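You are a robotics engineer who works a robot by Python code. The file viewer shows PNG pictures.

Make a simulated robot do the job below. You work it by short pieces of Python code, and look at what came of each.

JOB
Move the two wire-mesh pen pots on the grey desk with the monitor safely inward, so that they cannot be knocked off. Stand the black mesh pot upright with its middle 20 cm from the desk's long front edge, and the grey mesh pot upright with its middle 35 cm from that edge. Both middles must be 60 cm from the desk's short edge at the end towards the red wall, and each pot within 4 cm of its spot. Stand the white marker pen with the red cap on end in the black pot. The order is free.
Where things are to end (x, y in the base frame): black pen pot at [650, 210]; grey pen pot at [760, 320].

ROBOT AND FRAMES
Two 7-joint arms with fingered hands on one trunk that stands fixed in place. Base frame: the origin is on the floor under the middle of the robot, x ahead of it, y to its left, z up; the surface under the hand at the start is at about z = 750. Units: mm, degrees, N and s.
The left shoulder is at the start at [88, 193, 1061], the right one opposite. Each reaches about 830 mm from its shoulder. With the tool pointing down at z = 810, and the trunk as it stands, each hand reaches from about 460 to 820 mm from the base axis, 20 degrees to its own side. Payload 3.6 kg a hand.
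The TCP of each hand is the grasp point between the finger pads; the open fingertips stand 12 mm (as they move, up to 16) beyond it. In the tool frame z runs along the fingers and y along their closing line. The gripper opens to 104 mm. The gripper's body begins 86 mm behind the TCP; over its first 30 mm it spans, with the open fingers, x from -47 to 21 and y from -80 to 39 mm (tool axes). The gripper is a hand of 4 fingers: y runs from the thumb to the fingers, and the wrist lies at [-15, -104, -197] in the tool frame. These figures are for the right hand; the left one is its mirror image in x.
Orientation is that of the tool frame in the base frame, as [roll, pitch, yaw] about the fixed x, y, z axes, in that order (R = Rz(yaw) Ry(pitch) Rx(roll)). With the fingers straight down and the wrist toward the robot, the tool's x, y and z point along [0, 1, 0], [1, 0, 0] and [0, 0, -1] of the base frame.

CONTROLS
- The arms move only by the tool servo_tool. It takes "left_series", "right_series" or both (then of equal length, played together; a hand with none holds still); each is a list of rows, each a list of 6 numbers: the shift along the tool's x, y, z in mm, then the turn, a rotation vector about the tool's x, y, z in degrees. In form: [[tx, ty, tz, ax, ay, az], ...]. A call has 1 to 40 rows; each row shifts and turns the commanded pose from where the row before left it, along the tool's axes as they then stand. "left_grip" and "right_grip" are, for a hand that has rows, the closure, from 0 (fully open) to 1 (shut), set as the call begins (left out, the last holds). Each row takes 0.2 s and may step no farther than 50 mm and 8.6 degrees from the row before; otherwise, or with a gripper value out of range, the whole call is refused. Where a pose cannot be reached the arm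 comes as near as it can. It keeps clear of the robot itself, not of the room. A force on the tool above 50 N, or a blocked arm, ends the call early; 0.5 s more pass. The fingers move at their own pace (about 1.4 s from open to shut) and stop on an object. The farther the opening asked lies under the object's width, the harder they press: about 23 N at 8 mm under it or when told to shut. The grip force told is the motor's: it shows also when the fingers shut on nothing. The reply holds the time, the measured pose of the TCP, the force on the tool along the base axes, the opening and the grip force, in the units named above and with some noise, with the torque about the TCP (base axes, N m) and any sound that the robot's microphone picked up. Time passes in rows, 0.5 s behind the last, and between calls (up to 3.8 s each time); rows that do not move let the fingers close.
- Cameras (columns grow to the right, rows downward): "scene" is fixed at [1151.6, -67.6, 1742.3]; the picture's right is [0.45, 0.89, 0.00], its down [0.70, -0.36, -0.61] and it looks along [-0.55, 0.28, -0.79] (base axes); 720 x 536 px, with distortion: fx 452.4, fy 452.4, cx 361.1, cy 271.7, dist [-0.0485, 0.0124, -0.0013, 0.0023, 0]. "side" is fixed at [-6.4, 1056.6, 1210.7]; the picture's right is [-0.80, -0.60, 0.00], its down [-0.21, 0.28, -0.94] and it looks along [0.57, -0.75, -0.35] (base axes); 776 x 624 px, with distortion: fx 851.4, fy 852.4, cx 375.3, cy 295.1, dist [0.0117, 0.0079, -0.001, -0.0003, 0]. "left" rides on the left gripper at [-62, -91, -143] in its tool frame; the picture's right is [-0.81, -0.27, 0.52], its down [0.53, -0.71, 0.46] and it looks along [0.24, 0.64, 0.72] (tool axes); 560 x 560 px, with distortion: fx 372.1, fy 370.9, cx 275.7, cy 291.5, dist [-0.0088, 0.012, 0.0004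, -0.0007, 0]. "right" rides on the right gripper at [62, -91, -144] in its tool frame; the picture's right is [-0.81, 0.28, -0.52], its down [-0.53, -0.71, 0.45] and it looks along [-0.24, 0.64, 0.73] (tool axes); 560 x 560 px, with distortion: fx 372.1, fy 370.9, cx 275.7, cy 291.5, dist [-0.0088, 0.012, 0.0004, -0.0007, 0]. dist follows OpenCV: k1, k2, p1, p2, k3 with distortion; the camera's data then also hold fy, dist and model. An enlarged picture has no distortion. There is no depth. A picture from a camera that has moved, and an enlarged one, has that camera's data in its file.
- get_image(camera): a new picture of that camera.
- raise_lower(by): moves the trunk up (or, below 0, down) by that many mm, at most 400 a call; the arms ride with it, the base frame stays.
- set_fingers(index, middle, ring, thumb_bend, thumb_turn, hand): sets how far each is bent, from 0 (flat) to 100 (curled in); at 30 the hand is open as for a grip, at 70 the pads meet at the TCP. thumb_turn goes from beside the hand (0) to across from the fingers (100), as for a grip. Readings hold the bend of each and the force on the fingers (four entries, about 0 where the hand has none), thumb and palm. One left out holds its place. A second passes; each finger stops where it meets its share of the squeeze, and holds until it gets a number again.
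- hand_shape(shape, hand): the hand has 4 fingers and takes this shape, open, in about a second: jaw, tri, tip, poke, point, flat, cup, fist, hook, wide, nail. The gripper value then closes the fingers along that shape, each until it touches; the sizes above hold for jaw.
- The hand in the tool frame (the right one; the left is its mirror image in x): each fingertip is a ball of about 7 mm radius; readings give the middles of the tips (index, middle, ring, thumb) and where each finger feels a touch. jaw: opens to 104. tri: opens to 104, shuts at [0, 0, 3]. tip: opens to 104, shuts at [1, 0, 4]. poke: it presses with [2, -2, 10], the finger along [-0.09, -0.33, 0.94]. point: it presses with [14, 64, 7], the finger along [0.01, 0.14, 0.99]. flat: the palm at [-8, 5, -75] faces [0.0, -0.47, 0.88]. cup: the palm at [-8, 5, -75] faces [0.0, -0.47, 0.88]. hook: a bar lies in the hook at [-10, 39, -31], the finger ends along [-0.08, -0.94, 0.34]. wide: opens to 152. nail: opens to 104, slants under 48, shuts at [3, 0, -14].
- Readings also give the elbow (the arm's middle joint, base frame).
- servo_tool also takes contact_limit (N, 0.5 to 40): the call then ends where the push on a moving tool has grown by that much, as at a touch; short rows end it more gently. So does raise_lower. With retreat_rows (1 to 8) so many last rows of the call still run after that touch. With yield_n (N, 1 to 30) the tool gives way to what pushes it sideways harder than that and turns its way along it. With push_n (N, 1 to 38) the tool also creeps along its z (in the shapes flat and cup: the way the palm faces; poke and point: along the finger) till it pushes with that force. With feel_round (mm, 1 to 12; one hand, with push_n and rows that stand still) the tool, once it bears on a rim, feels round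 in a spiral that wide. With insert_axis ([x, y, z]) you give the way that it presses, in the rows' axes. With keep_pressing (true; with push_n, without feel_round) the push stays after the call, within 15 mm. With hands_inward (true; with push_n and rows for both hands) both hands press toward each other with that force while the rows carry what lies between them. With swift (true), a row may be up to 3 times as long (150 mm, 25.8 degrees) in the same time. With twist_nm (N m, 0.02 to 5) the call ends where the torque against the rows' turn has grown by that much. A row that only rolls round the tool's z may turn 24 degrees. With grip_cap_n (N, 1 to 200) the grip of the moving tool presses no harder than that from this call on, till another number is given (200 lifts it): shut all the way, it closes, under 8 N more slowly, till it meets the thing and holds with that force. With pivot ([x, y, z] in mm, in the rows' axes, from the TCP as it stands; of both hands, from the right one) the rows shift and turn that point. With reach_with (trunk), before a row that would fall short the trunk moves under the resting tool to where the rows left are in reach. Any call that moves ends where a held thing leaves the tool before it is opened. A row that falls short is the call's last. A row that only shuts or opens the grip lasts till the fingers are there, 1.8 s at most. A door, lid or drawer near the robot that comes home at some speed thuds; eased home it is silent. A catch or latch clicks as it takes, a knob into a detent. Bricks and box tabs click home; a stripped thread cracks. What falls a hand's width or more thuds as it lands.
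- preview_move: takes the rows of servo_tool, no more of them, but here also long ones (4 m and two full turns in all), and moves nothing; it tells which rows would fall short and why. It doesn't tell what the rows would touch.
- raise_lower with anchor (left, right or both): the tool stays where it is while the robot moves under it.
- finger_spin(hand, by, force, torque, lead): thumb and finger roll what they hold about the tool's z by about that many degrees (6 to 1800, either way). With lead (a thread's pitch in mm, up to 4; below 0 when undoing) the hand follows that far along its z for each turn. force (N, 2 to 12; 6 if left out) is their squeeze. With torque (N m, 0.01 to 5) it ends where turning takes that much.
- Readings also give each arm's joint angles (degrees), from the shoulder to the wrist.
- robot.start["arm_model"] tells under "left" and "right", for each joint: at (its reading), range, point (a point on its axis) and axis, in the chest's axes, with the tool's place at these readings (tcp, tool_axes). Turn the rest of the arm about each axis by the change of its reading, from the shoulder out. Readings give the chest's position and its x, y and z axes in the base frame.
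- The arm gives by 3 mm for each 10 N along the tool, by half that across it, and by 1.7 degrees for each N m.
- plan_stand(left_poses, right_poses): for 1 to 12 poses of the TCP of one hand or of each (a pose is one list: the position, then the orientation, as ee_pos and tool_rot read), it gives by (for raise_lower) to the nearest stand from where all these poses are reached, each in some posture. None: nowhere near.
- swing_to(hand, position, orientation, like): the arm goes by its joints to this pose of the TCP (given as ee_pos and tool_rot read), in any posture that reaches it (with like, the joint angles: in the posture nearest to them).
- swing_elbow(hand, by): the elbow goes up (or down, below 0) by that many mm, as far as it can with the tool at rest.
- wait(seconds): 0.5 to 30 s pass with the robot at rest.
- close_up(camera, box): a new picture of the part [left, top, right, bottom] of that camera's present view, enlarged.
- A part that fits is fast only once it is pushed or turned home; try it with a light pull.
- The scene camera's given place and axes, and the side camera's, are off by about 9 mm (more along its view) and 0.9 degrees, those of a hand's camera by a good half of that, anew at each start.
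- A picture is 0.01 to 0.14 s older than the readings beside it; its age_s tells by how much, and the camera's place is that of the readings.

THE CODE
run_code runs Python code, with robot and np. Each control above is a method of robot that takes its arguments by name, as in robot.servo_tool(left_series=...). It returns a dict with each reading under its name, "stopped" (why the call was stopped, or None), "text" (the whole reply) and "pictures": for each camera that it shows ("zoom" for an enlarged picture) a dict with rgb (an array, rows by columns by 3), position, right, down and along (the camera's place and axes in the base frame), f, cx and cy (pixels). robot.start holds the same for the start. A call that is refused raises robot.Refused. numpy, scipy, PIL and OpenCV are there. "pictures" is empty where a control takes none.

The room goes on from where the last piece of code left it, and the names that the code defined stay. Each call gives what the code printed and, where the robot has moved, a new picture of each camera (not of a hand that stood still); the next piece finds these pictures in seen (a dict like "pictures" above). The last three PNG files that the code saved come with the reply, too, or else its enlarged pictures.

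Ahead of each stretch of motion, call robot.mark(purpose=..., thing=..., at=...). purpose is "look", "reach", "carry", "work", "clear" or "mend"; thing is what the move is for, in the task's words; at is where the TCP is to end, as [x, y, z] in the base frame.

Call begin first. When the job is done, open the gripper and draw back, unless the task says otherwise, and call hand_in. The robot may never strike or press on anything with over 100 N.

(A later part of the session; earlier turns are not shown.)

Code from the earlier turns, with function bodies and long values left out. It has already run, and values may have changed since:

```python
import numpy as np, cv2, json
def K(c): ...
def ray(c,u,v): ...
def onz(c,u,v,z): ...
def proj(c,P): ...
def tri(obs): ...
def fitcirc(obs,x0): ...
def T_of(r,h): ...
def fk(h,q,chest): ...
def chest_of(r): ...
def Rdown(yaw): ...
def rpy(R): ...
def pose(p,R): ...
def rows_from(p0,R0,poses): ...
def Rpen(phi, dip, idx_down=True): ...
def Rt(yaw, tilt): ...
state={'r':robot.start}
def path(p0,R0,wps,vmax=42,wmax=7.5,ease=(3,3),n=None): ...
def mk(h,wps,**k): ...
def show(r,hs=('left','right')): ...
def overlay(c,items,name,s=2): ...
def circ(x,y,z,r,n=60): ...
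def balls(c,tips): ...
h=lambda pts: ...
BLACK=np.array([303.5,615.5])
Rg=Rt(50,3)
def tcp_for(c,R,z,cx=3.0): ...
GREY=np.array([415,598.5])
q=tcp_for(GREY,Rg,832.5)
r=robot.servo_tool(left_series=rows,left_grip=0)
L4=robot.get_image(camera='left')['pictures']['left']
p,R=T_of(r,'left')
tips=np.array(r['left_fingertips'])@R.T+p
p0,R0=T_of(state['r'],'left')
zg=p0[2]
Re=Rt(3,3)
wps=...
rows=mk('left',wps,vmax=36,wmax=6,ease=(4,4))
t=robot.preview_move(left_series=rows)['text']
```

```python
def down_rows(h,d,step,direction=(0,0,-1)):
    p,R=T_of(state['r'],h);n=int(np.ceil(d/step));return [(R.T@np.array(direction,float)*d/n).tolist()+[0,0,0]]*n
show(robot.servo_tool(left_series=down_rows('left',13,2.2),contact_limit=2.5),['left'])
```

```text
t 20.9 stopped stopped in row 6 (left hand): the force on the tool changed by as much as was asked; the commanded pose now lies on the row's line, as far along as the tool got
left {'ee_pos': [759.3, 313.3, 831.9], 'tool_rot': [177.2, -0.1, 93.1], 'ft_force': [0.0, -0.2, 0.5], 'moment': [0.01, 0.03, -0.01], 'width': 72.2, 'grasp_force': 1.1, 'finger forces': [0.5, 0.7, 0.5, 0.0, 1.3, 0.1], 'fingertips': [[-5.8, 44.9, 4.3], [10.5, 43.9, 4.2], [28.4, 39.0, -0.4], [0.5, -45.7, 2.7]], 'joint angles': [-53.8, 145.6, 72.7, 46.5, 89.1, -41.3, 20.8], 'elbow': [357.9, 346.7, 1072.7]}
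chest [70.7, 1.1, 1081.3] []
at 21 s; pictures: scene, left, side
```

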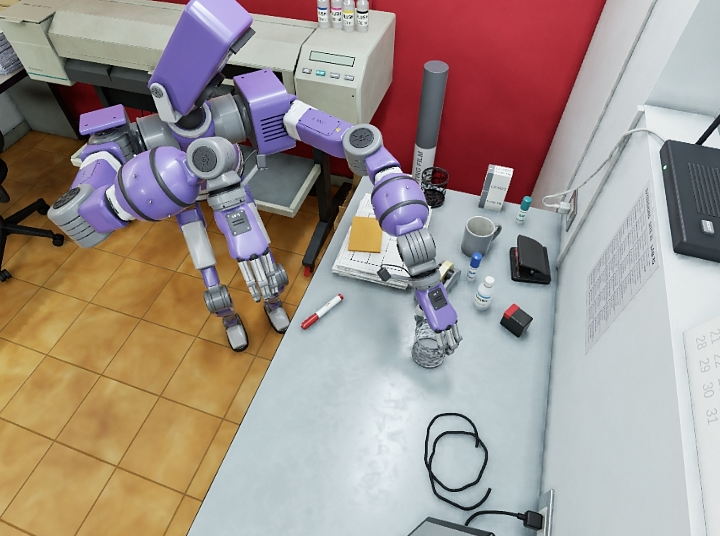

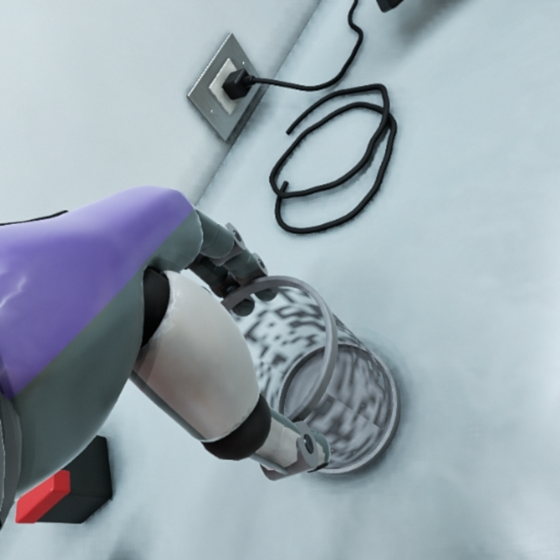

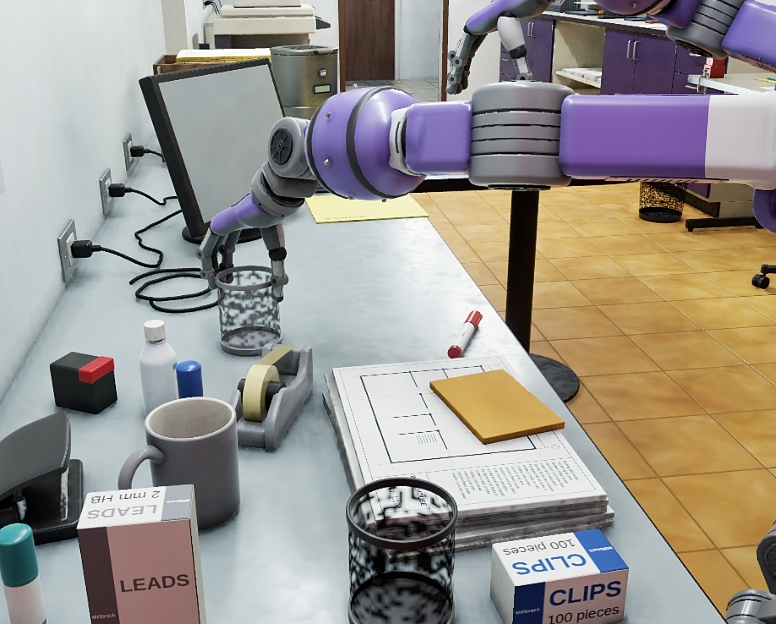

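```python
p0,R0=T_of(state['r'],'left')
Rb=Rt(50,3);qb=tcp_for(BLACK,Rb,875)
rows=[[0]*6]+mk('left',[(p0+[-1,0,42],R0)],vmax=22,ease=(2,0))
robot.mark(purpose='clear',thing='grey mesh pen pot',at=(p0+[0,0,42]).tolist())
r=robot.servo_tool(left_series=rows,left_grip=0);show(r,['left'])
if r['stopped'] is None and r['left_ee_pos'][2]>865:
    rows=mk('left',[([700,355,908],Rt(8,3)),([540,470,925],Rt(28,3)),([370,575,912],Rt(46,3)),(qb,Rb)],vmax=44,wmax=7,ease=(2,3))
    t=robot.preview_move(left_series=rows)['text'];print(len(rows),t)
    if t.startswith('every'):
        robot.mark(purpose='reach',thing='black mesh pen pot',at=tcp_for(BLACK,Rb,832).tolist())
        r=robot.servo_tool(left_series=rows);show(r,['left'])
        L5=robot.get_image(camera='left')['pictures']['left']
        p,R=T_of(r,'left');tips=np.array(r['left_fingertips'])@R.T+p
        overlay(L5,balls(L5,tips)+[circ(*BLACK,845,41.3),circ(*BLACK,757,41.3)],'a.png')
```

```text
t 27.0 stopped None
left {'ee_pos': [757.7, 312.6, 873.9], 'tool_rot': [177.2, -0.1, 93.1], 'ft_force': [0.5, 0.1, -0.2], 'moment': [-0.03, -0.02, -0.04], 'width': 98.0, 'grasp_force': 0.1, 'finger forces': [0.0, 0.0, 0.0, 0.1, 0.1, 0.0], 'fingertips': [[-5.9, 57.5, 2.8], [10.7, 58.2, 3.1], [28.0, 59.0, -0.6], [-0.1, -58.6, 2.0]], 'joint angles': [-49.2, 144.7, 72.7, 48.4, 89.8, -45.5, 20.7], 'elbow': [356.1, 347.6, 1090.9]}
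chest [70.6, 1.1, 1081.3] []
15 every row is in reach
left fingertips at the last pose, as now bent (base frame): [[347.0, 655.0, 874.0], [335.0, 666.0, 873.0], [322.0, 677.0, 877.0], [267.0, 569.0, 868.0]]
t 30.5 stopped None
left {'ee_pos': [306.2, 614.6, 874.2], 'tool_rot': [176.8, 0.3, 140.0], 'ft_force': [0.4, 0.1, 1.1], 'moment': [0.02, 0.02, -0.03], 'width': 98.0, 'grasp_force': 0.0, 'finger forces': [0.0, 0.0, 0.1, 0.1, 0.0, 0.0], 'fingertips': [[-5.9, 57.5, 2.8], [10.7, 58.2, 3.1], [28.0, 59.0, -0.6], [-0.1, -58.6, 2.0]], 'joint angles': [-22.7, 53.9, 77.1, 116.2, 53.9, -78.7, 38.3], 'elbow': [-43.2, 462.5, 967.4]}
chest [72.4, 0.4, 1072.3] []
at 31 s; pictures: scene, left, side, a.png
```

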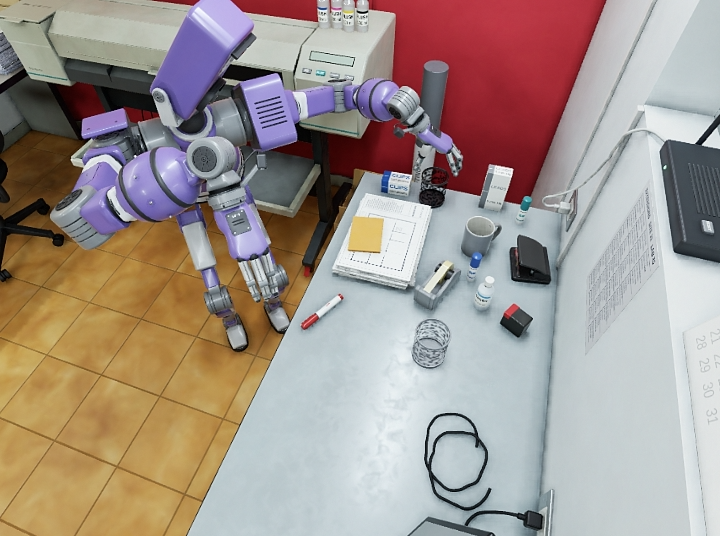

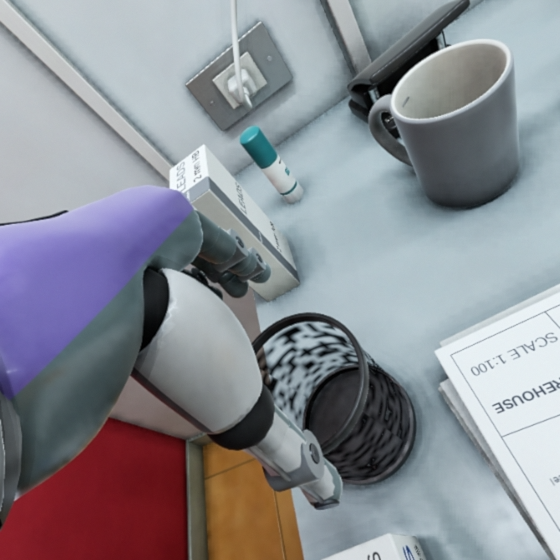

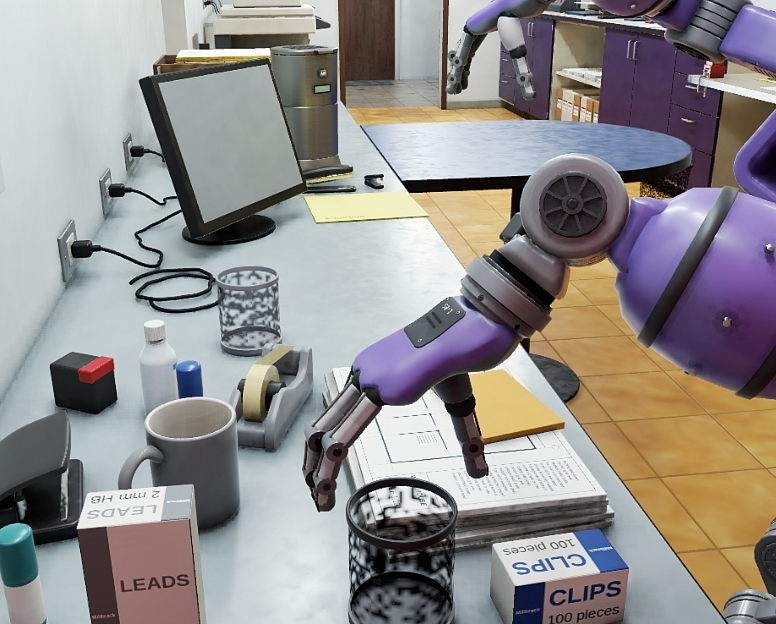

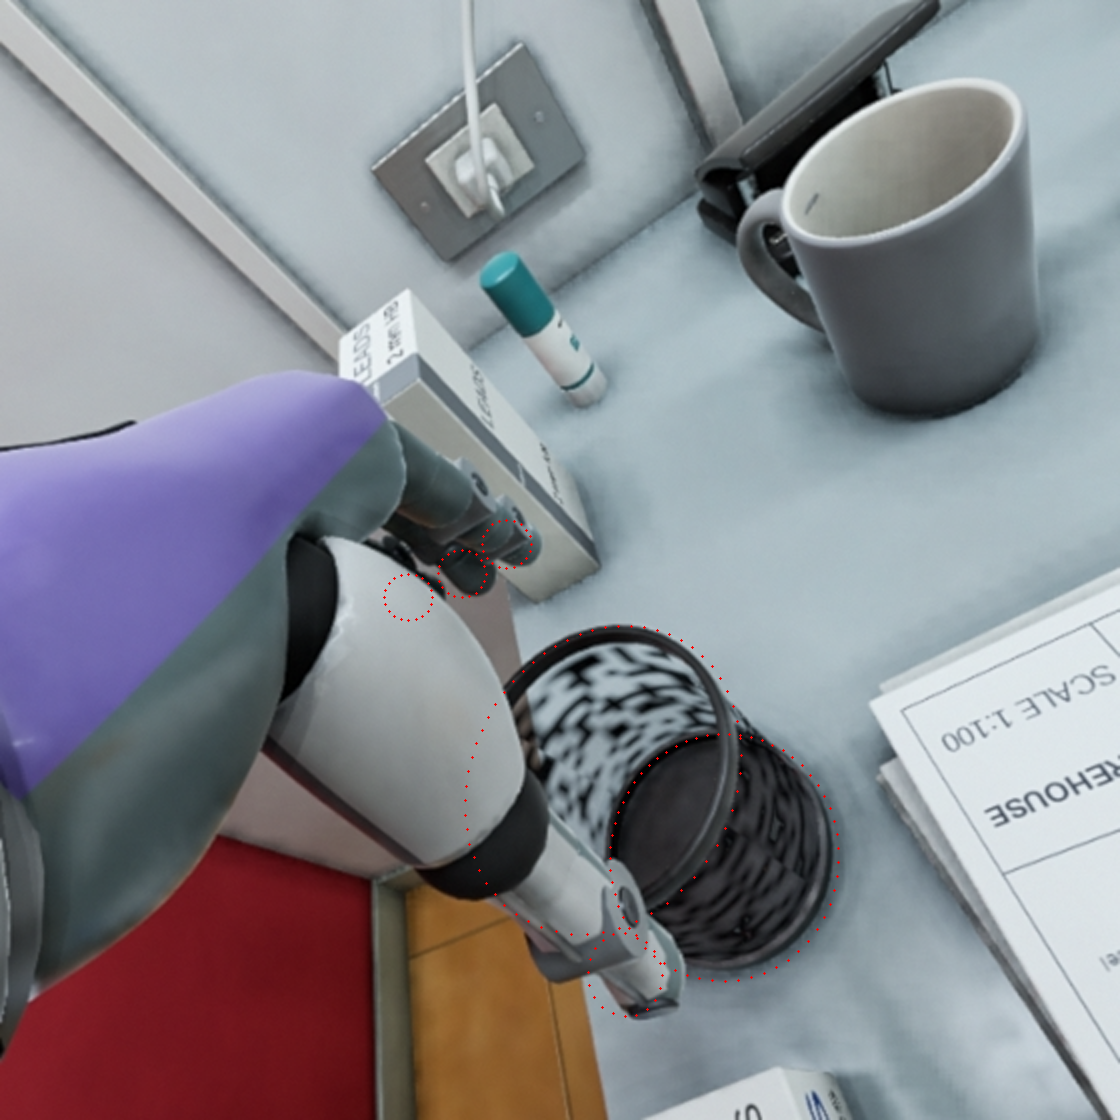

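```python
BLACK=np.array([303.5,616.5])
q=tcp_for(BLACK,Rb,832.5)
rows=mk('left',[(q+[0,0,20],Rb),(q,Rb)],vmax=15,ease=(2,2))
r=robot.servo_tool(left_series=rows);show(r,['left'])
if r['stopped'] is None and np.linalg.norm(r['left_ft_force'])<2.5 and max(r['left_finger forces'])<1:
    show(robot.servo_tool(left_series=[[0]*6],left_grip=0.335),['left']);print(state['r'].get('left_touch'))
```

```text
t 33.9 stopped None
left {'ee_pos': [304.9, 615.3, 831.4], 'tool_rot': [176.8, -0.2, 139.9], 'ft_force': [0.6, -0.5, 0.2], 'moment': [0.01, 0.01, -0.02], 'width': 98.0, 'grasp_force': 0.0, 'finger forces': [0.0, 0.0, 0.1, 0.0, 0.0, 0.0], 'fingertips': [[-5.9, 57.5, 2.8], [10.7, 58.2, 3.1], [28.0, 59.0, -0.6], [-0.1, -58.6, 2.0]], 'joint angles': [-22.3, 51.7, 70.0, 115.8, 49.5, -73.0, 39.6], 'elbow': [-52.3, 452.5, 960.7]}
chest [72.4, 0.4, 1072.3] []
t 35.2 stopped None
left {'ee_pos': [304.8, 615.2, 831.4], 'tool_rot': [176.8, -0.2, 139.9], 'ft_force': [1.2, 0.6, 0.5], 'moment': [0.01, -0.02, 0.0], 'width': 71.8, 'grasp_force': 11.3, 'finger forces': [6.6, 4.6, 1.4, 0.1, 12.3, 0.0], 'fingertips': [[-5.6, 43.7, 4.6], [12.1, 45.4, 4.0], [27.8, 40.5, 0.2], [-0.6, -40.8, 3.4]], 'joint angles': [-22.3, 51.7, 70.0, 115.8, 49.5, -73.1, 39.6], 'elbow': [-48.3, 453.9, 956.9]}
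chest [72.4, 0.4, 1072.3] []
[[-3.5, 40.0, 3.8], [11.3, 40.0, 2.7], [26.0, 36.1, -0.4], [0.5, -35.6, 3.4]]
at 35 s; pictures: scene, left, side
```

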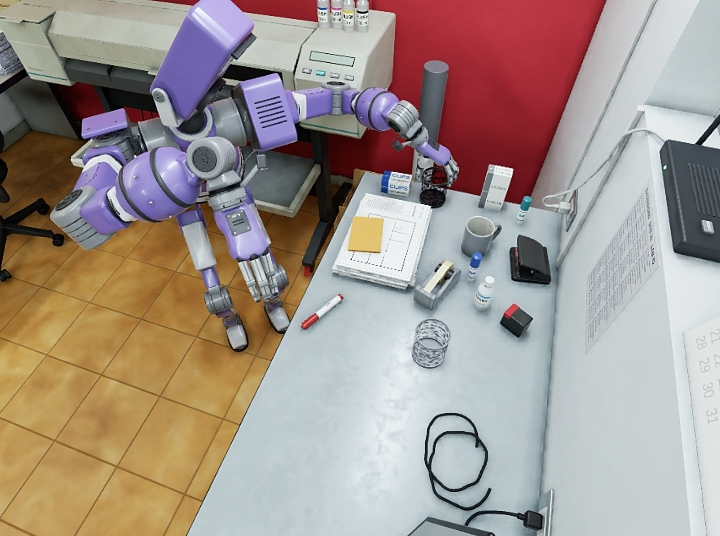

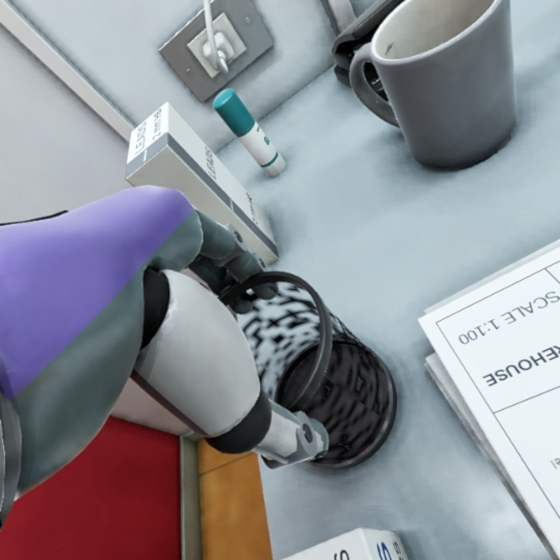

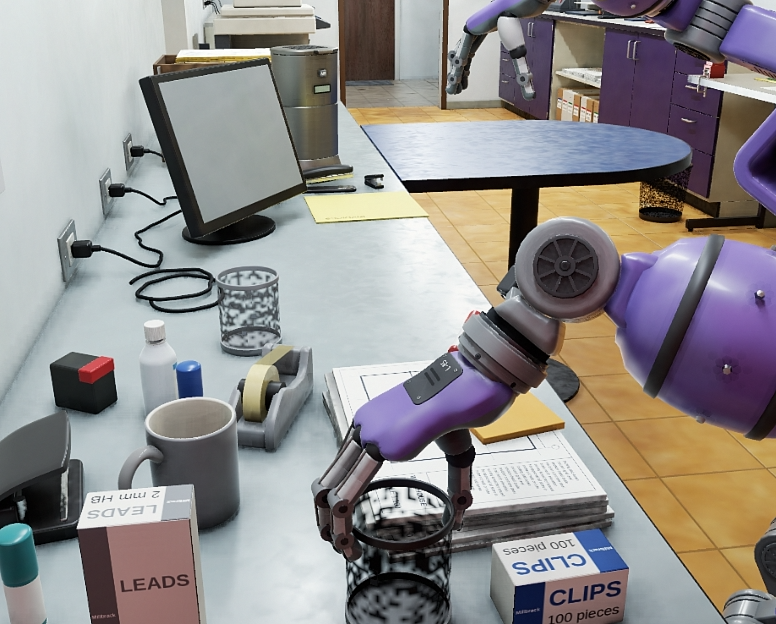

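```python
p0,R0=T_of(state['r'],'left');zb0=p0[2]
Re=Rt(8,3)
wps=[(p0+[0,0,45],R0),(p0+[10,-12,90],Rt(48,3)),([420,480,936],Rt(35,3)),([540,340,932],Rt(20,3)),([620,242,905],Rt(10,3)),([646,209,868],Re),([649,205,zb0+9],Re)]
rows=mk('left',wps,vmax=38,wmax=6,ease=(4,4))
t=robot.preview_move(left_series=rows)['text'];print(len(rows),t)
if t.startswith('every'):
    robot.mark(purpose='carry',thing='black mesh pen pot',at=[649,205,float(zb0)])
    r=robot.servo_tool(left_series=rows);show(r,['left'])
    if r['stopped'] is None and r['left_finger forces'][4]>2:
        show(robot.servo_tool(left_series=down_rows('left',r['left_ee_pos'][2]-zb0+2.5,2.2),contact_limit=2.0),['left'])
```

```text
21 every row is in reach
left fingertips at the last pose, as now bent (base frame): [[694.0, 205.0, 840.0], [693.0, 223.0, 840.0], [686.0, 238.0, 844.0], [610.0, 198.0, 837.0]]
t 39.9 stopped None
left {'ee_pos': [649.8, 205.7, 841.5], 'tool_rot': [177.1, 0.2, 98.3], 'ft_force': [0.0, -0.3, -0.7], 'moment': [0.01, 0.02, 0.01], 'width': 71.6, 'grasp_force': 9.2, 'finger forces': [4.4, 2.8, 1.1, 0.0, 7.5, 0.0], 'fingertips': [[-5.6, 43.7, 4.6], [11.0, 45.3, 4.6], [27.8, 40.5, 0.2], [-0.8, -41.4, 3.1]], 'joint angles': [-44.3, 135.2, 68.4, 95.2, 57.7, -57.6, 72.8], 'elbow': [327.4, 394.3, 1103.0]}
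chest [72.0, 0.6, 1077.2] []
t 41.8 stopped stopped in row 6 (left hand): the force on the tool changed by as much as was asked; the commanded pose now lies on the row's line, as far along as the tool got
left {'ee_pos': [650.8, 204.8, 830.9], 'tool_rot': [177.1, 0.2, 98.3], 'ft_force': [0.8, 0.0, 0.7], 'moment': [0.0, 0.03, 0.0], 'width': 72.3, 'grasp_force': 12.9, 'finger forces': [6.4, 4.2, 2.0, 0.1, 11.8, 0.0], 'fingertips': [[-5.6, 43.7, 4.6], [11.0, 45.3, 4.6], [26.4, 40.4, 0.2], [-0.8, -41.4, 3.1]], 'joint angles': [-45.3, 135.5, 67.8, 94.9, 56.7, -56.7, 73.7], 'elbow': [330.7, 393.6, 1098.4]}
chest [72.0, 0.6, 1077.2] []
at 42 s; pictures: scene, left, side
```

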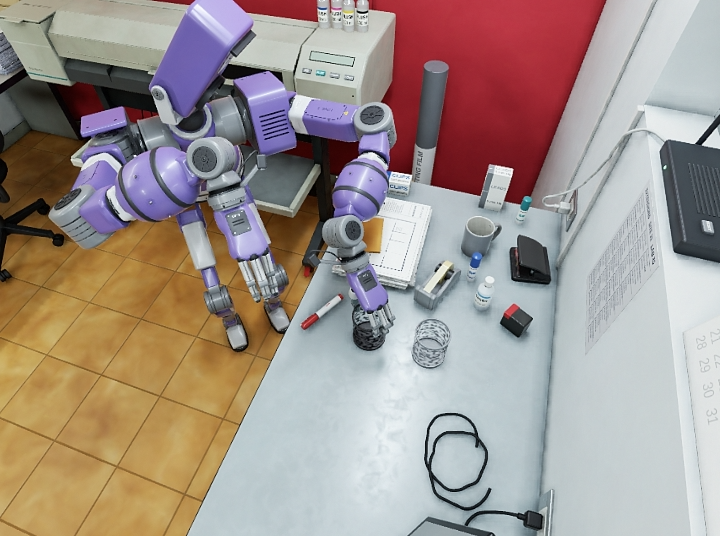

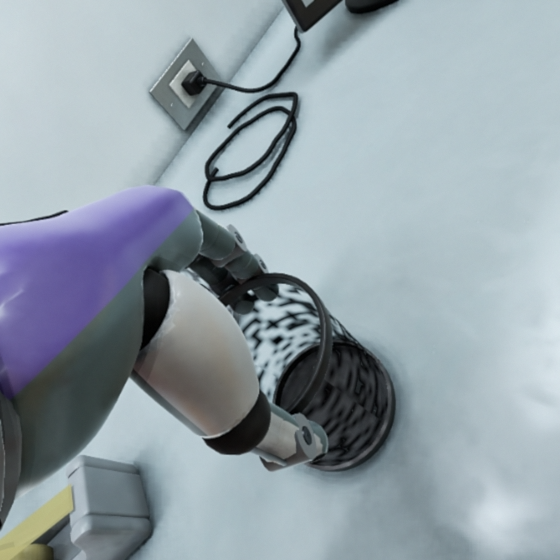

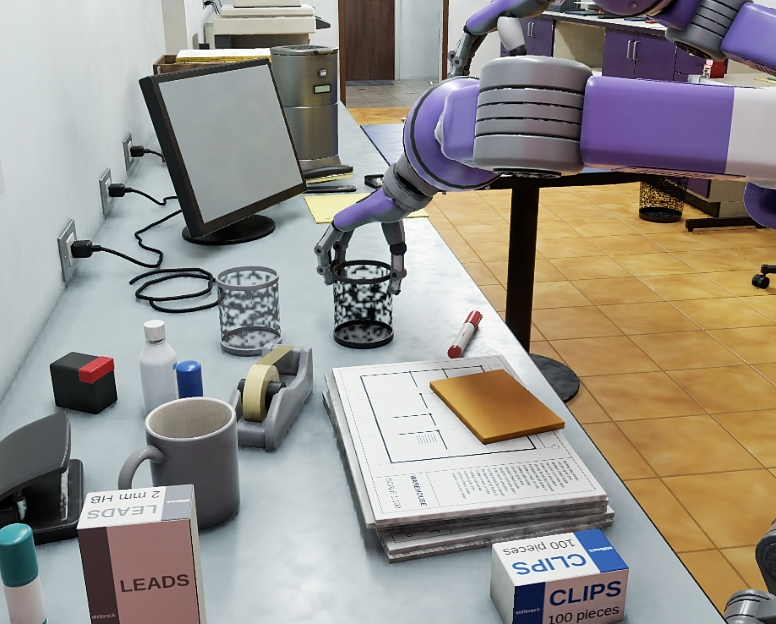

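```python
zm=robot.close_up(camera='scene',box=[285,280,365,340])['pictures']['zoom']
zn=robot.close_up(camera='side',box=[410,285,530,381])['pictures']['zoom']
zr=robot.close_up(camera='right',box=[0,390,120,510])['pictures']['zoom']
CAP=np.array([562.5,66.5]);TAIL=np.array([519.3,197.0]);d=(TAIL-CAP)/np.linalg.norm(TAIL-CAP);yawp=np.degrees(np.arctan2(d[1],d[0]))-90
print(yawp,np.linalg.norm(TAIL-CAP))
p0,R0=T_of(state['r'],'left');g=CAP+16*d;Rp=Rdown(yawp)
for phi in (-70,-55,-40,-25):
    Rv=Rpen(phi,20);ax=Rv[:,0];zh=np.array([np.cos(np.radians(phi)),np.sin(np.radians(phi)),0])
    end=np.array([652,208,756.])-17*zh-123*ax
    seq=[(p0+[0,0,42],R0),([590,120,875],Rp),([*g,800],Rp),([*g,762],Rp),([*g,830],Rp),(end-125*ax+[0,0,0],Rv),(end,Rv),(end-70*Rv[:,2]+[0,0,20],Rv)]
    print(phi,end,robot.preview_move(left_series=rows_from(p0,R0,seq))['text'])
```

```text
18.316324190113292 137.464504509346
-70 [660.6 184.4 871.6] left hand would fall short: row 4, 7 (row 4: joint 1, 2 at its end (1 is at the shoulder); short by 38.0 mm and 0.0 degrees; another posture of the arm reaches the last pose; with reach_with the robot looks for a place from which the rows are in reach)
left fingertips at the last pose, as now bent (base frame): [[681.0, 256.0, 920.0], [680.0, 262.0, 904.0], [672.0, 269.0, 891.0], [599.0, 230.0, 915.0]]
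-55 [666.4 187.5 871.6] left hand would fall short: row 4, 7 (row 4: joint 1, 2 at its end (1 is at the shoulder); short by 38.0 mm and 0.0 degrees; another posture of the arm reaches the last pose; with reach_with the robot looks for a place from which the rows are in reach)
left fingertips at the last pose, as now bent (base frame): [[667.0, 262.0, 920.0], [665.0, 267.0, 904.0], [655.0, 272.0, 891.0], [595.0, 215.0, 915.0]]
-40 [671.2 191.9 871.6] left hand would fall short: row 4, 7 (row 4: joint 1, 2 at its end (1 is at the shoulder); short by 38.0 mm and 0.0 degrees; another posture of the arm reaches the last pose; with reach_with the robot looks for a place from which the rows are in reach)
left fingertips at the last pose, as now bent (base frame): [[653.0, 264.0, 920.0], [649.0, 269.0, 904.0], [639.0, 271.0, 891.0], [595.0, 201.0, 915.0]]
-25 [674.7 197.4 871.6] left hand would fall short: row 4, 7, 8 (row 4: joint 1, 2 at its end (1 is at the shoulder); short by 38.0 mm and 0.0 degrees; another posture of the arm reaches the last pose; with reach_with the robot looks for a place from which the rows are in reach)
left fingertips at the last pose, as now bent (base frame): [[638.0, 263.0, 920.0], [633.0, 266.0, 904.0], [623.0, 266.0, 891.0], [599.0, 186.0, 915.0]]
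at 42 s; pictures: scene, side, 072_zoom.png, 073_zoom.png, 074_zoom.png
```

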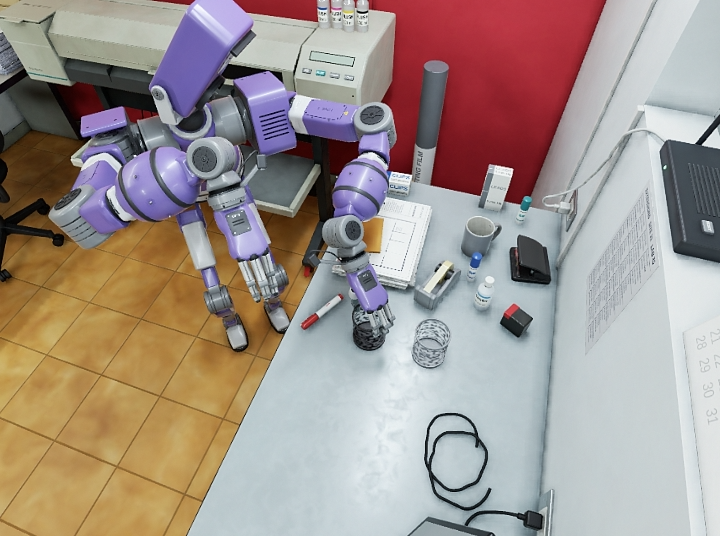

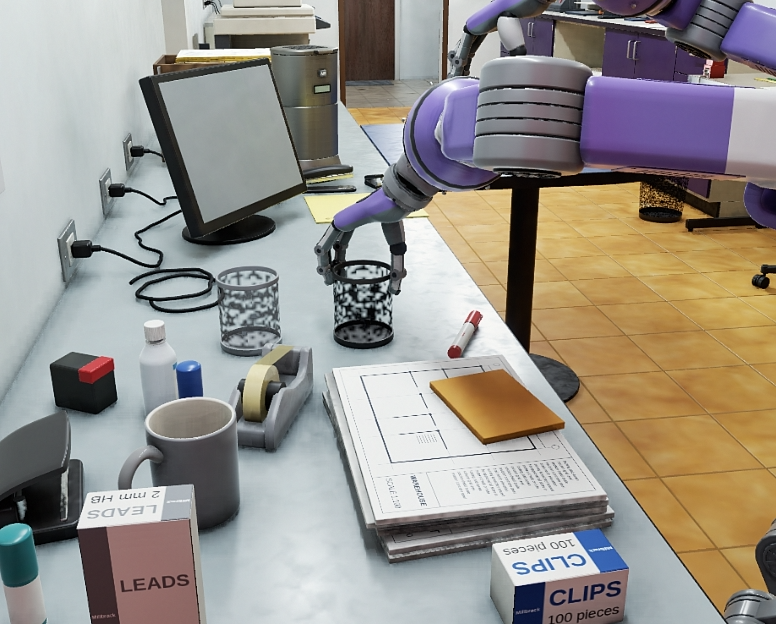

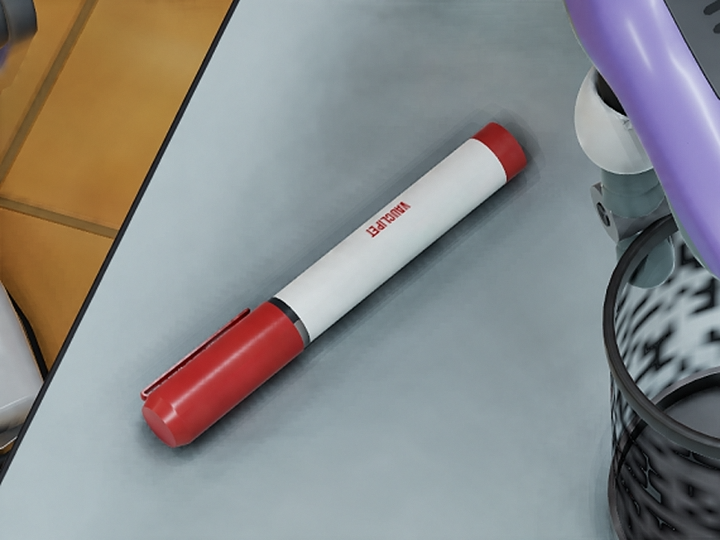

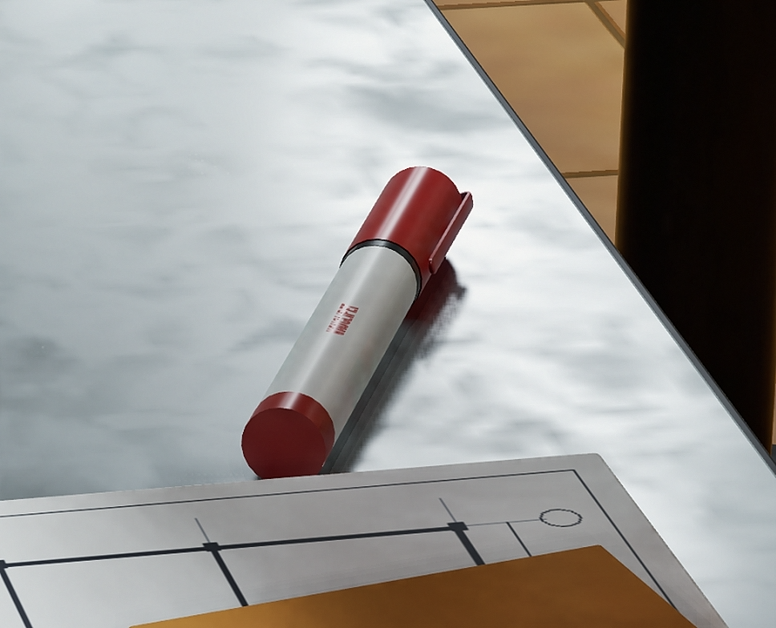

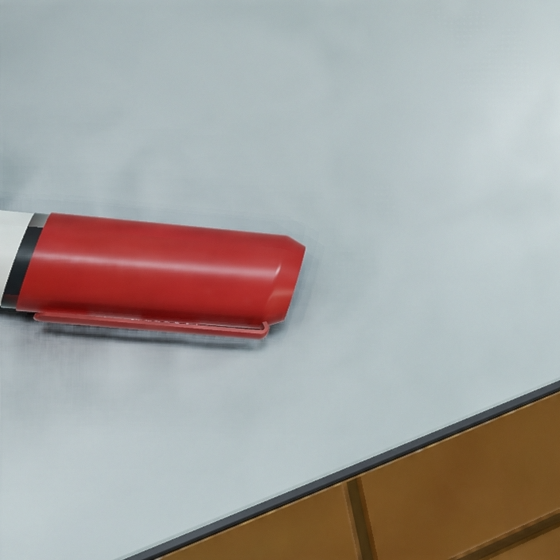

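```python
p0,R0=T_of(state['r'],'left')
rows=[[0]*6]+mk('left',[(p0+[0,0,42],R0)],vmax=22,ease=(2,0))
robot.mark(purpose='clear',thing='black mesh pen pot',at=(p0+[0,0,42]).tolist())
r=robot.servo_tool(left_series=rows,left_grip=0);show(r,['left'])
g=CAP+23*d
robot.mark(purpose='reach',thing='white marker pen with the red cap',at=[float(g[0]),float(g[1]),762.0])
r=robot.hand_shape(shape='tri',hand='right');show(r,['right'])
lw=[([600,255,925],Rt(10,3)),([400,440,1020],Rt(20,3))]
rw=[([563,65,920],Rdown(yawp*.7)),([*g,805],Rp)]
lr=mk('left',lw,ease=(2,3));rr=[[0]*6]*3+mk('right',rw,vmax=38,ease=(3,3))
n=max(len(lr),len(rr));lr=mk('left',lw,ease=(2,3),n=n);rr=rr+[[0]*6]*(len(lr)-len(rr))
t=robot.preview_move(left_series=lr,right_series=rr)['text'];print(len(lr),len(rr),t)
if t.startswith('every') and r['left_ee_pos'][2]>865:
    r=robot.servo_tool(left_series=lr,right_series=rr,right_grip=0.52);show(r)
```

```text
t 47.9 stopped None
left {'ee_pos': [650.3, 204.5, 872.5], 'tool_rot': [177.1, 0.2, 98.3], 'ft_force': [-0.2, -0.6, 0.1], 'moment': [0.03, -0.01, -0.01], 'width': 97.5, 'grasp_force': 0.0, 'finger forces': [0.0, 0.0, 0.0, 0.0, 0.0, 0.1], 'fingertips': [[-7.0, 59.1, 2.7], [10.9, 58.7, 4.1], [28.6, 59.9, -0.3], [-0.1, -59.3, 0.8]], 'joint angles': [-40.5, 135.0, 68.6, 95.5, 61.8, -59.5, 70.3], 'elbow': [320.8, 394.1, 1117.1]}
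chest [72.0, 0.6, 1077.2] []
t 48.9 stopped None
right {'ee_pos': [586.8, 7.7, 1061.1], 'tool_rot': [179.9, 0.1, 90.0], 'ft_force': [0.2, -0.2, -0.6], 'moment': [-0.03, -0.01, 0.02], 'width': 102.0, 'grasp_force': 0.0, 'finger forces': [0.0, 0.0, 0.1, 0.1, 0.0, 0.1], 'fingertips': [[8.1, 58.4, 3.1], [-8.8, 58.9, 4.4], [-25.5, -7.3, -50.5], [0.2, -59.0, 2.5]], 'joint angles': [137.8, 16.6, -71.8, 86.8, -113.6, 98.9, -115.3], 'elbow': [383.2, -254.7, 1145.0]}
chest [72.0, 0.6, 1077.2] []
13 13 every row is in reach
left fingertips at the last pose, as now bent (base frame): [[458.0, 455.0, 1021.0], [452.0, 472.0, 1020.0], [447.0, 488.0, 1024.0], [344.0, 421.0, 1017.0]]
right fingertips at the last pose, as now bent (base frame): [[607.0, 114.0, 803.0], [613.0, 99.0, 802.0], [554.0, 62.0, 858.0], [497.0, 70.0, 804.0]]
t 52.1 stopped None
left {'ee_pos': [399.9, 440.6, 1022.1], 'tool_rot': [176.8, 0.1, 109.8], 'ft_force': [0.6, -0.3, 0.1], 'moment': [0.0, 0.0, 0.02], 'width': 97.5, 'grasp_force': 0.0, 'finger forces': [0.0, 0.0, 0.1, 0.0, 0.0, 0.1], 'fingertips': [[-7.0, 59.1, 2.7], [10.9, 58.7, 4.1], [28.6, 59.9, -0.3], [-0.1, -59.3, 0.8]], 'joint angles': [-7.7, 79.4, 80.2, 124.0, 76.7, -95.5, 38.4], 'elbow': [68.0, 505.2, 1039.1]}
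right {'ee_pos': [555.4, 89.6, 806.1], 'tool_rot': [180.0, -0.3, 108.2], 'ft_force': [-0.8, -0.6, -0.6], 'moment': [-0.03, 0.0, -0.01], 'width': 50.0, 'grasp_force': 0.0, 'finger forces': [0.0, 0.1, 0.0, 0.0, 0.0, 0.0], 'fingertips': [[7.9, 32.7, 3.7], [-8.7, 32.3, 4.7], [-25.0, -6.5, -54.7], [-0.9, -32.7, 2.8]], 'joint angles': [113.4, 13.9, -88.0, 96.1, -134.7, 74.7, -111.6], 'elbow': [391.6, -242.3, 1004.4]}
chest [71.9, 0.5, 1077.1] []
at 52 s; pictures: scene, right, left, side
```

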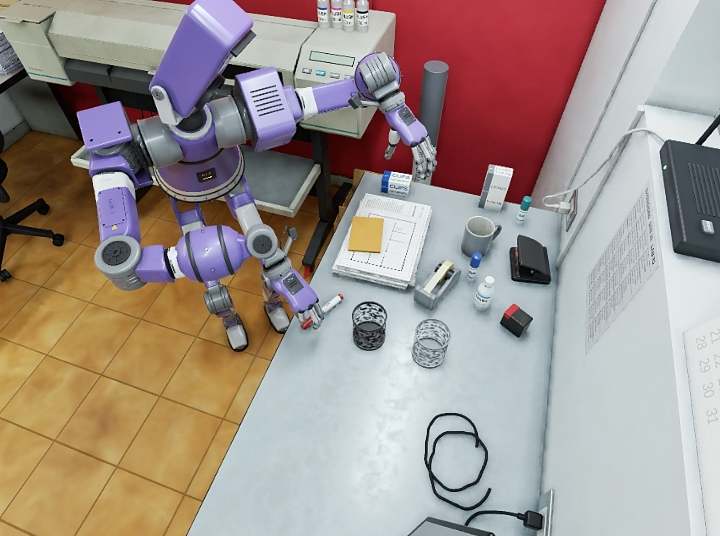

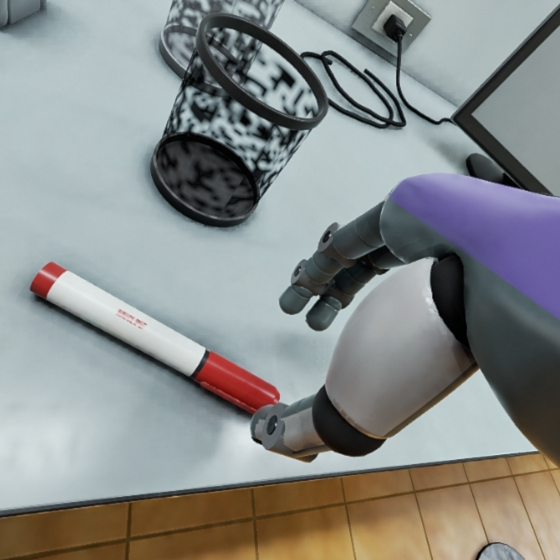

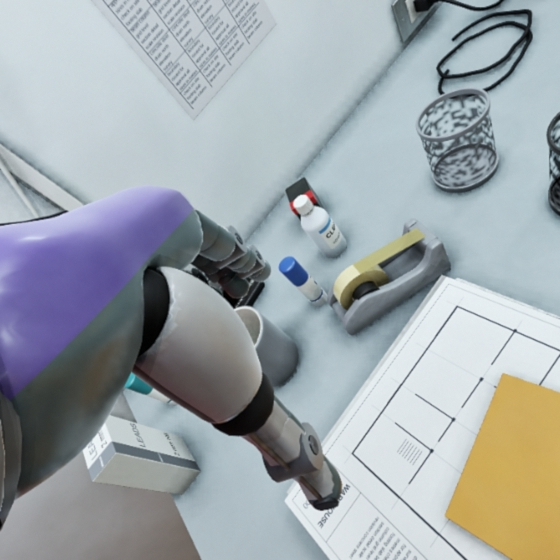

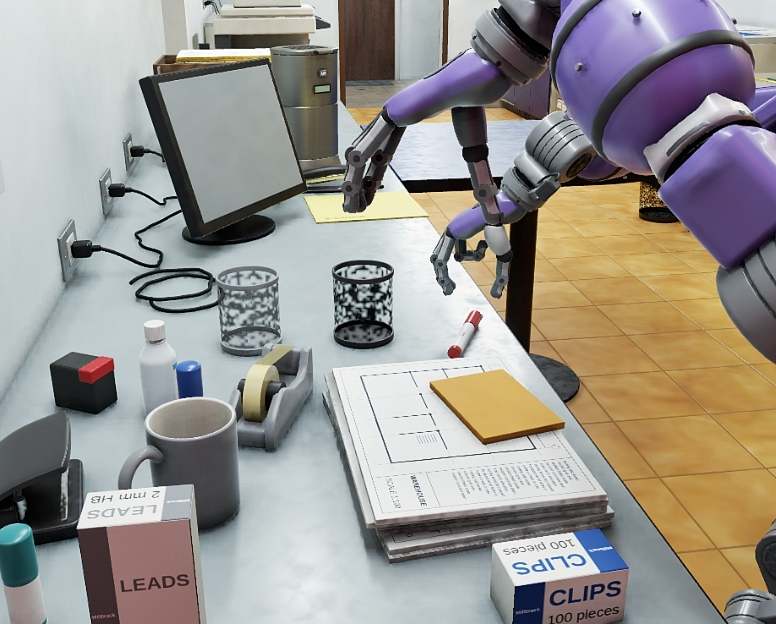

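```python
R1=seen['right'];r=state['r'];p,R=T_of(r,'right');tips=np.array(r['right_fingertips'])@R.T+p
line=np.array([[*(CAP+s*d),759.5] for s in np.linspace(0,137.5,12)])
overlay(R1,balls(R1,tips[[0,1,3]])+[line,circ(652,208,845,41),circ(652,208,752,41)],'a.png')
print('tail',onz(R1,40,279,759),'ring',onz(R1,200,366,759),'cap',onz(R1,272,399,759))
print('ring start',onz(zr,22,265,759),'cap end',onz(zr,295,283,759))
print('ring scene',onz(zm,287,324,759),'cap end',onz(zm,160,426,759),'tail',onz(zm,512,143,759))
print('ring tri',tri([(R1,200,366),(zr,22,265)]),tri([(R1,200,366),(zr,22,265),(zm,287,324)]))
gp=np.array([*g,762.])
for phi in (-10,-20,-30,-40):
    Rv=Rpen(phi,17);ax=Rv[:,0];zh=np.array([np.cos(np.radians(phi)),np.sin(np.radians(phi)),0])
    end=np.array([652,208,756.])-15*zh-114.5*ax
    seq=[(gp,Rp),(gp+[0,0,60],Rp),(end-120*ax,Rv),(end,Rv),(end-70*Rv[:,2]+[0,0,20],Rv)]
    print(phi,end,robot.preview_move(right_series=rows_from(p,R,seq))['text'].split('\n')[0])
```

```text
tail [517.7 198.  759. ] ring [547.4 111.6 759. ] cap [566.2  67.5 759. ]
ring start [545.2 111.2 759. ] cap end [561.7  64.7 759. ]
ring scene [547.1 112.8 759. ] cap end [561.8  67.6 759. ] tail [519.5 197.2 759. ]
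ring tri (array([544.8, 111.3, 763.6]), [0.5, 0.5]) (array([546.5, 111.9, 759.1]), [0.8, 1.5, 1.1])
-10 [670.2 204.8 865.5] right hand would fall short: row 4 (row 4: the arm would meet the robot's body; short by 23.0 mm and 0.0 degrees; another posture of the arm reaches the last pose; with reach_with the robot looks for a place from which the rows are in reach)
-20 [669.4 201.7 865.5] every row is in reach
-30 [668.  198.8 865.5] right hand would fall short: row 5 (row 5: the arm would meet the robot's body; short by 20.0 mm and 0.0 degrees; another posture of the arm reaches the last pose; with reach_with the robot looks for a place from which the rows are in reach)
-40 [666.2 196.1 865.5] right hand would fall short: row 3, 4, 5 (row 3: the arm would meet the robot's body; short by 10.0 mm and 3.0 degrees; no clear posture reaches the last pose from here; it does with the tool turned by [9.0, 6.0, 10.0] degrees about the base axes; with reach_with the robot looks for a place from which the rows are in reach)
at 54 s; pictures: scene, side, a.png
```

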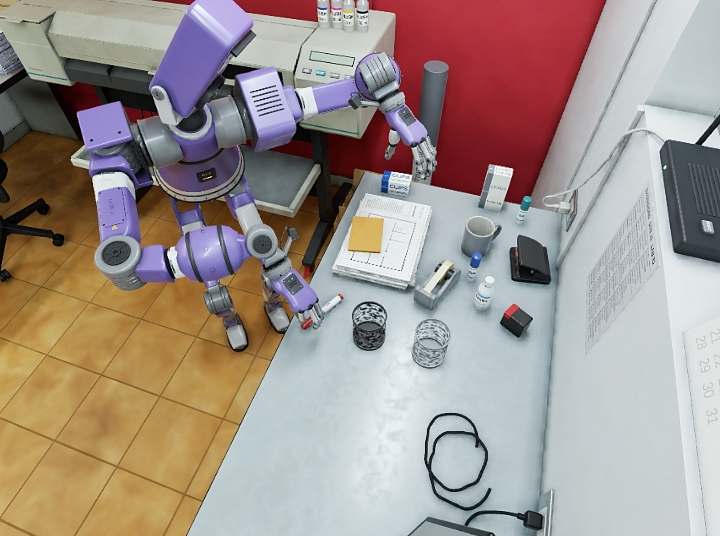

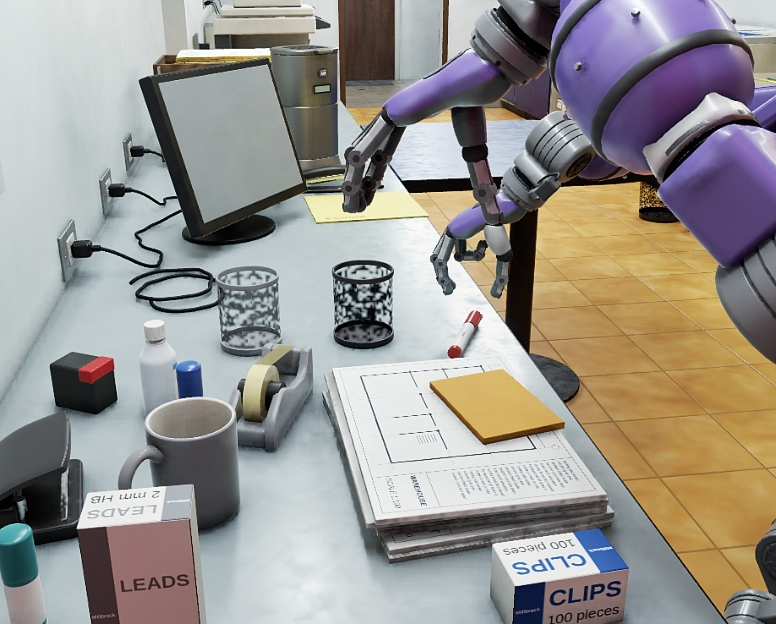

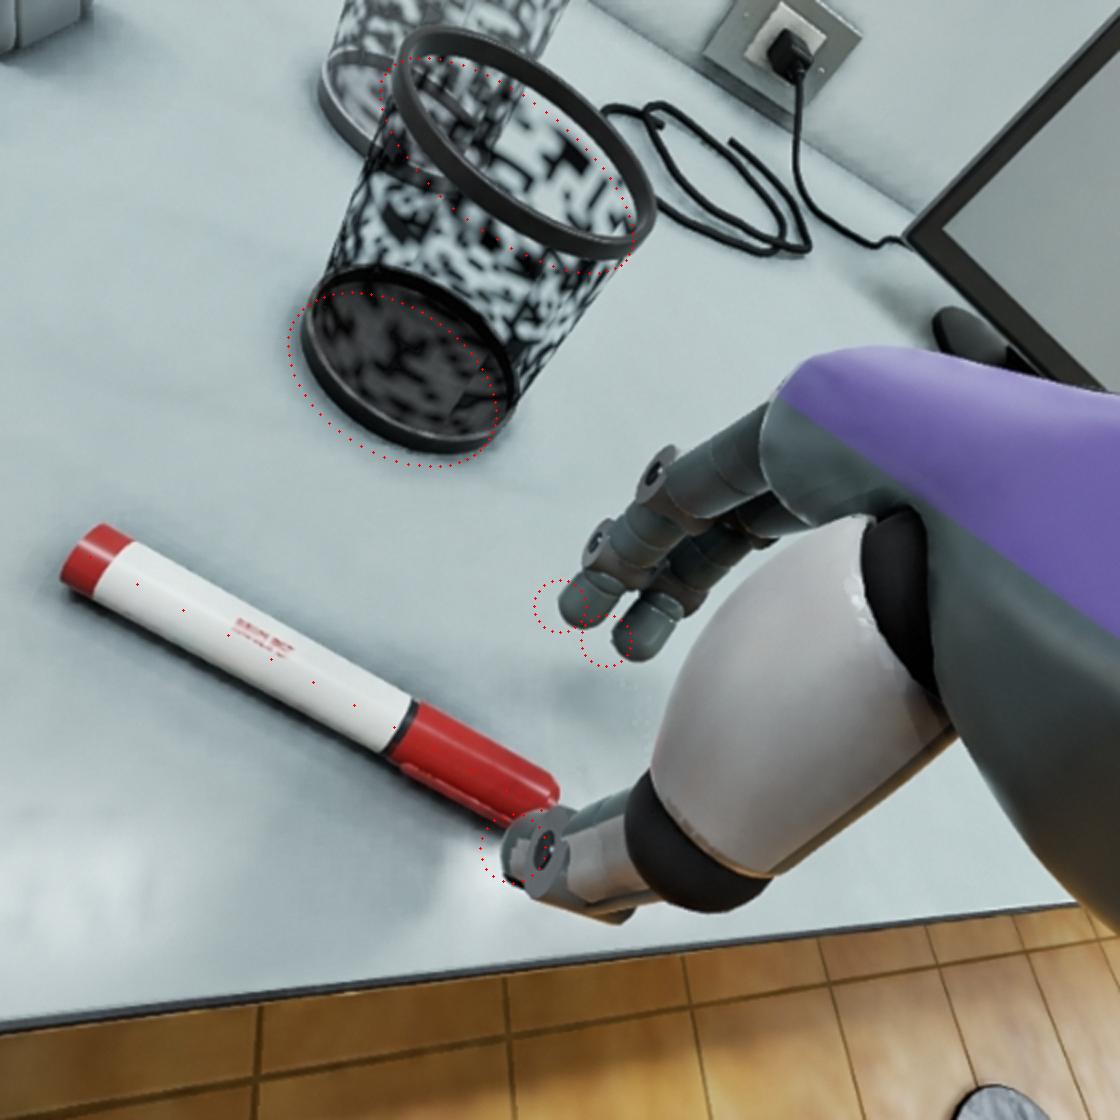

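```python
zs2=robot.close_up(camera='scene',box=[280,270,400,360])['pictures']['zoom']
zd2=robot.close_up(camera='side',box=[325,230,525,390])['pictures']['zoom']
PB=np.array([652.5,208.1])
overlay(zs2,balls(zs2,tips[[0,1,3]])+[line,circ(*PB,845,41),circ(*PB,752,41)],'a.png',1.5)
overlay(zd2,balls(zd2,tips[[0,1,3]])+[line,circ(*PB,845,41),circ(*PB,752,41)],'b.png',1.5)
```

```text
at 56 s; pictures: a.png, b.png
```

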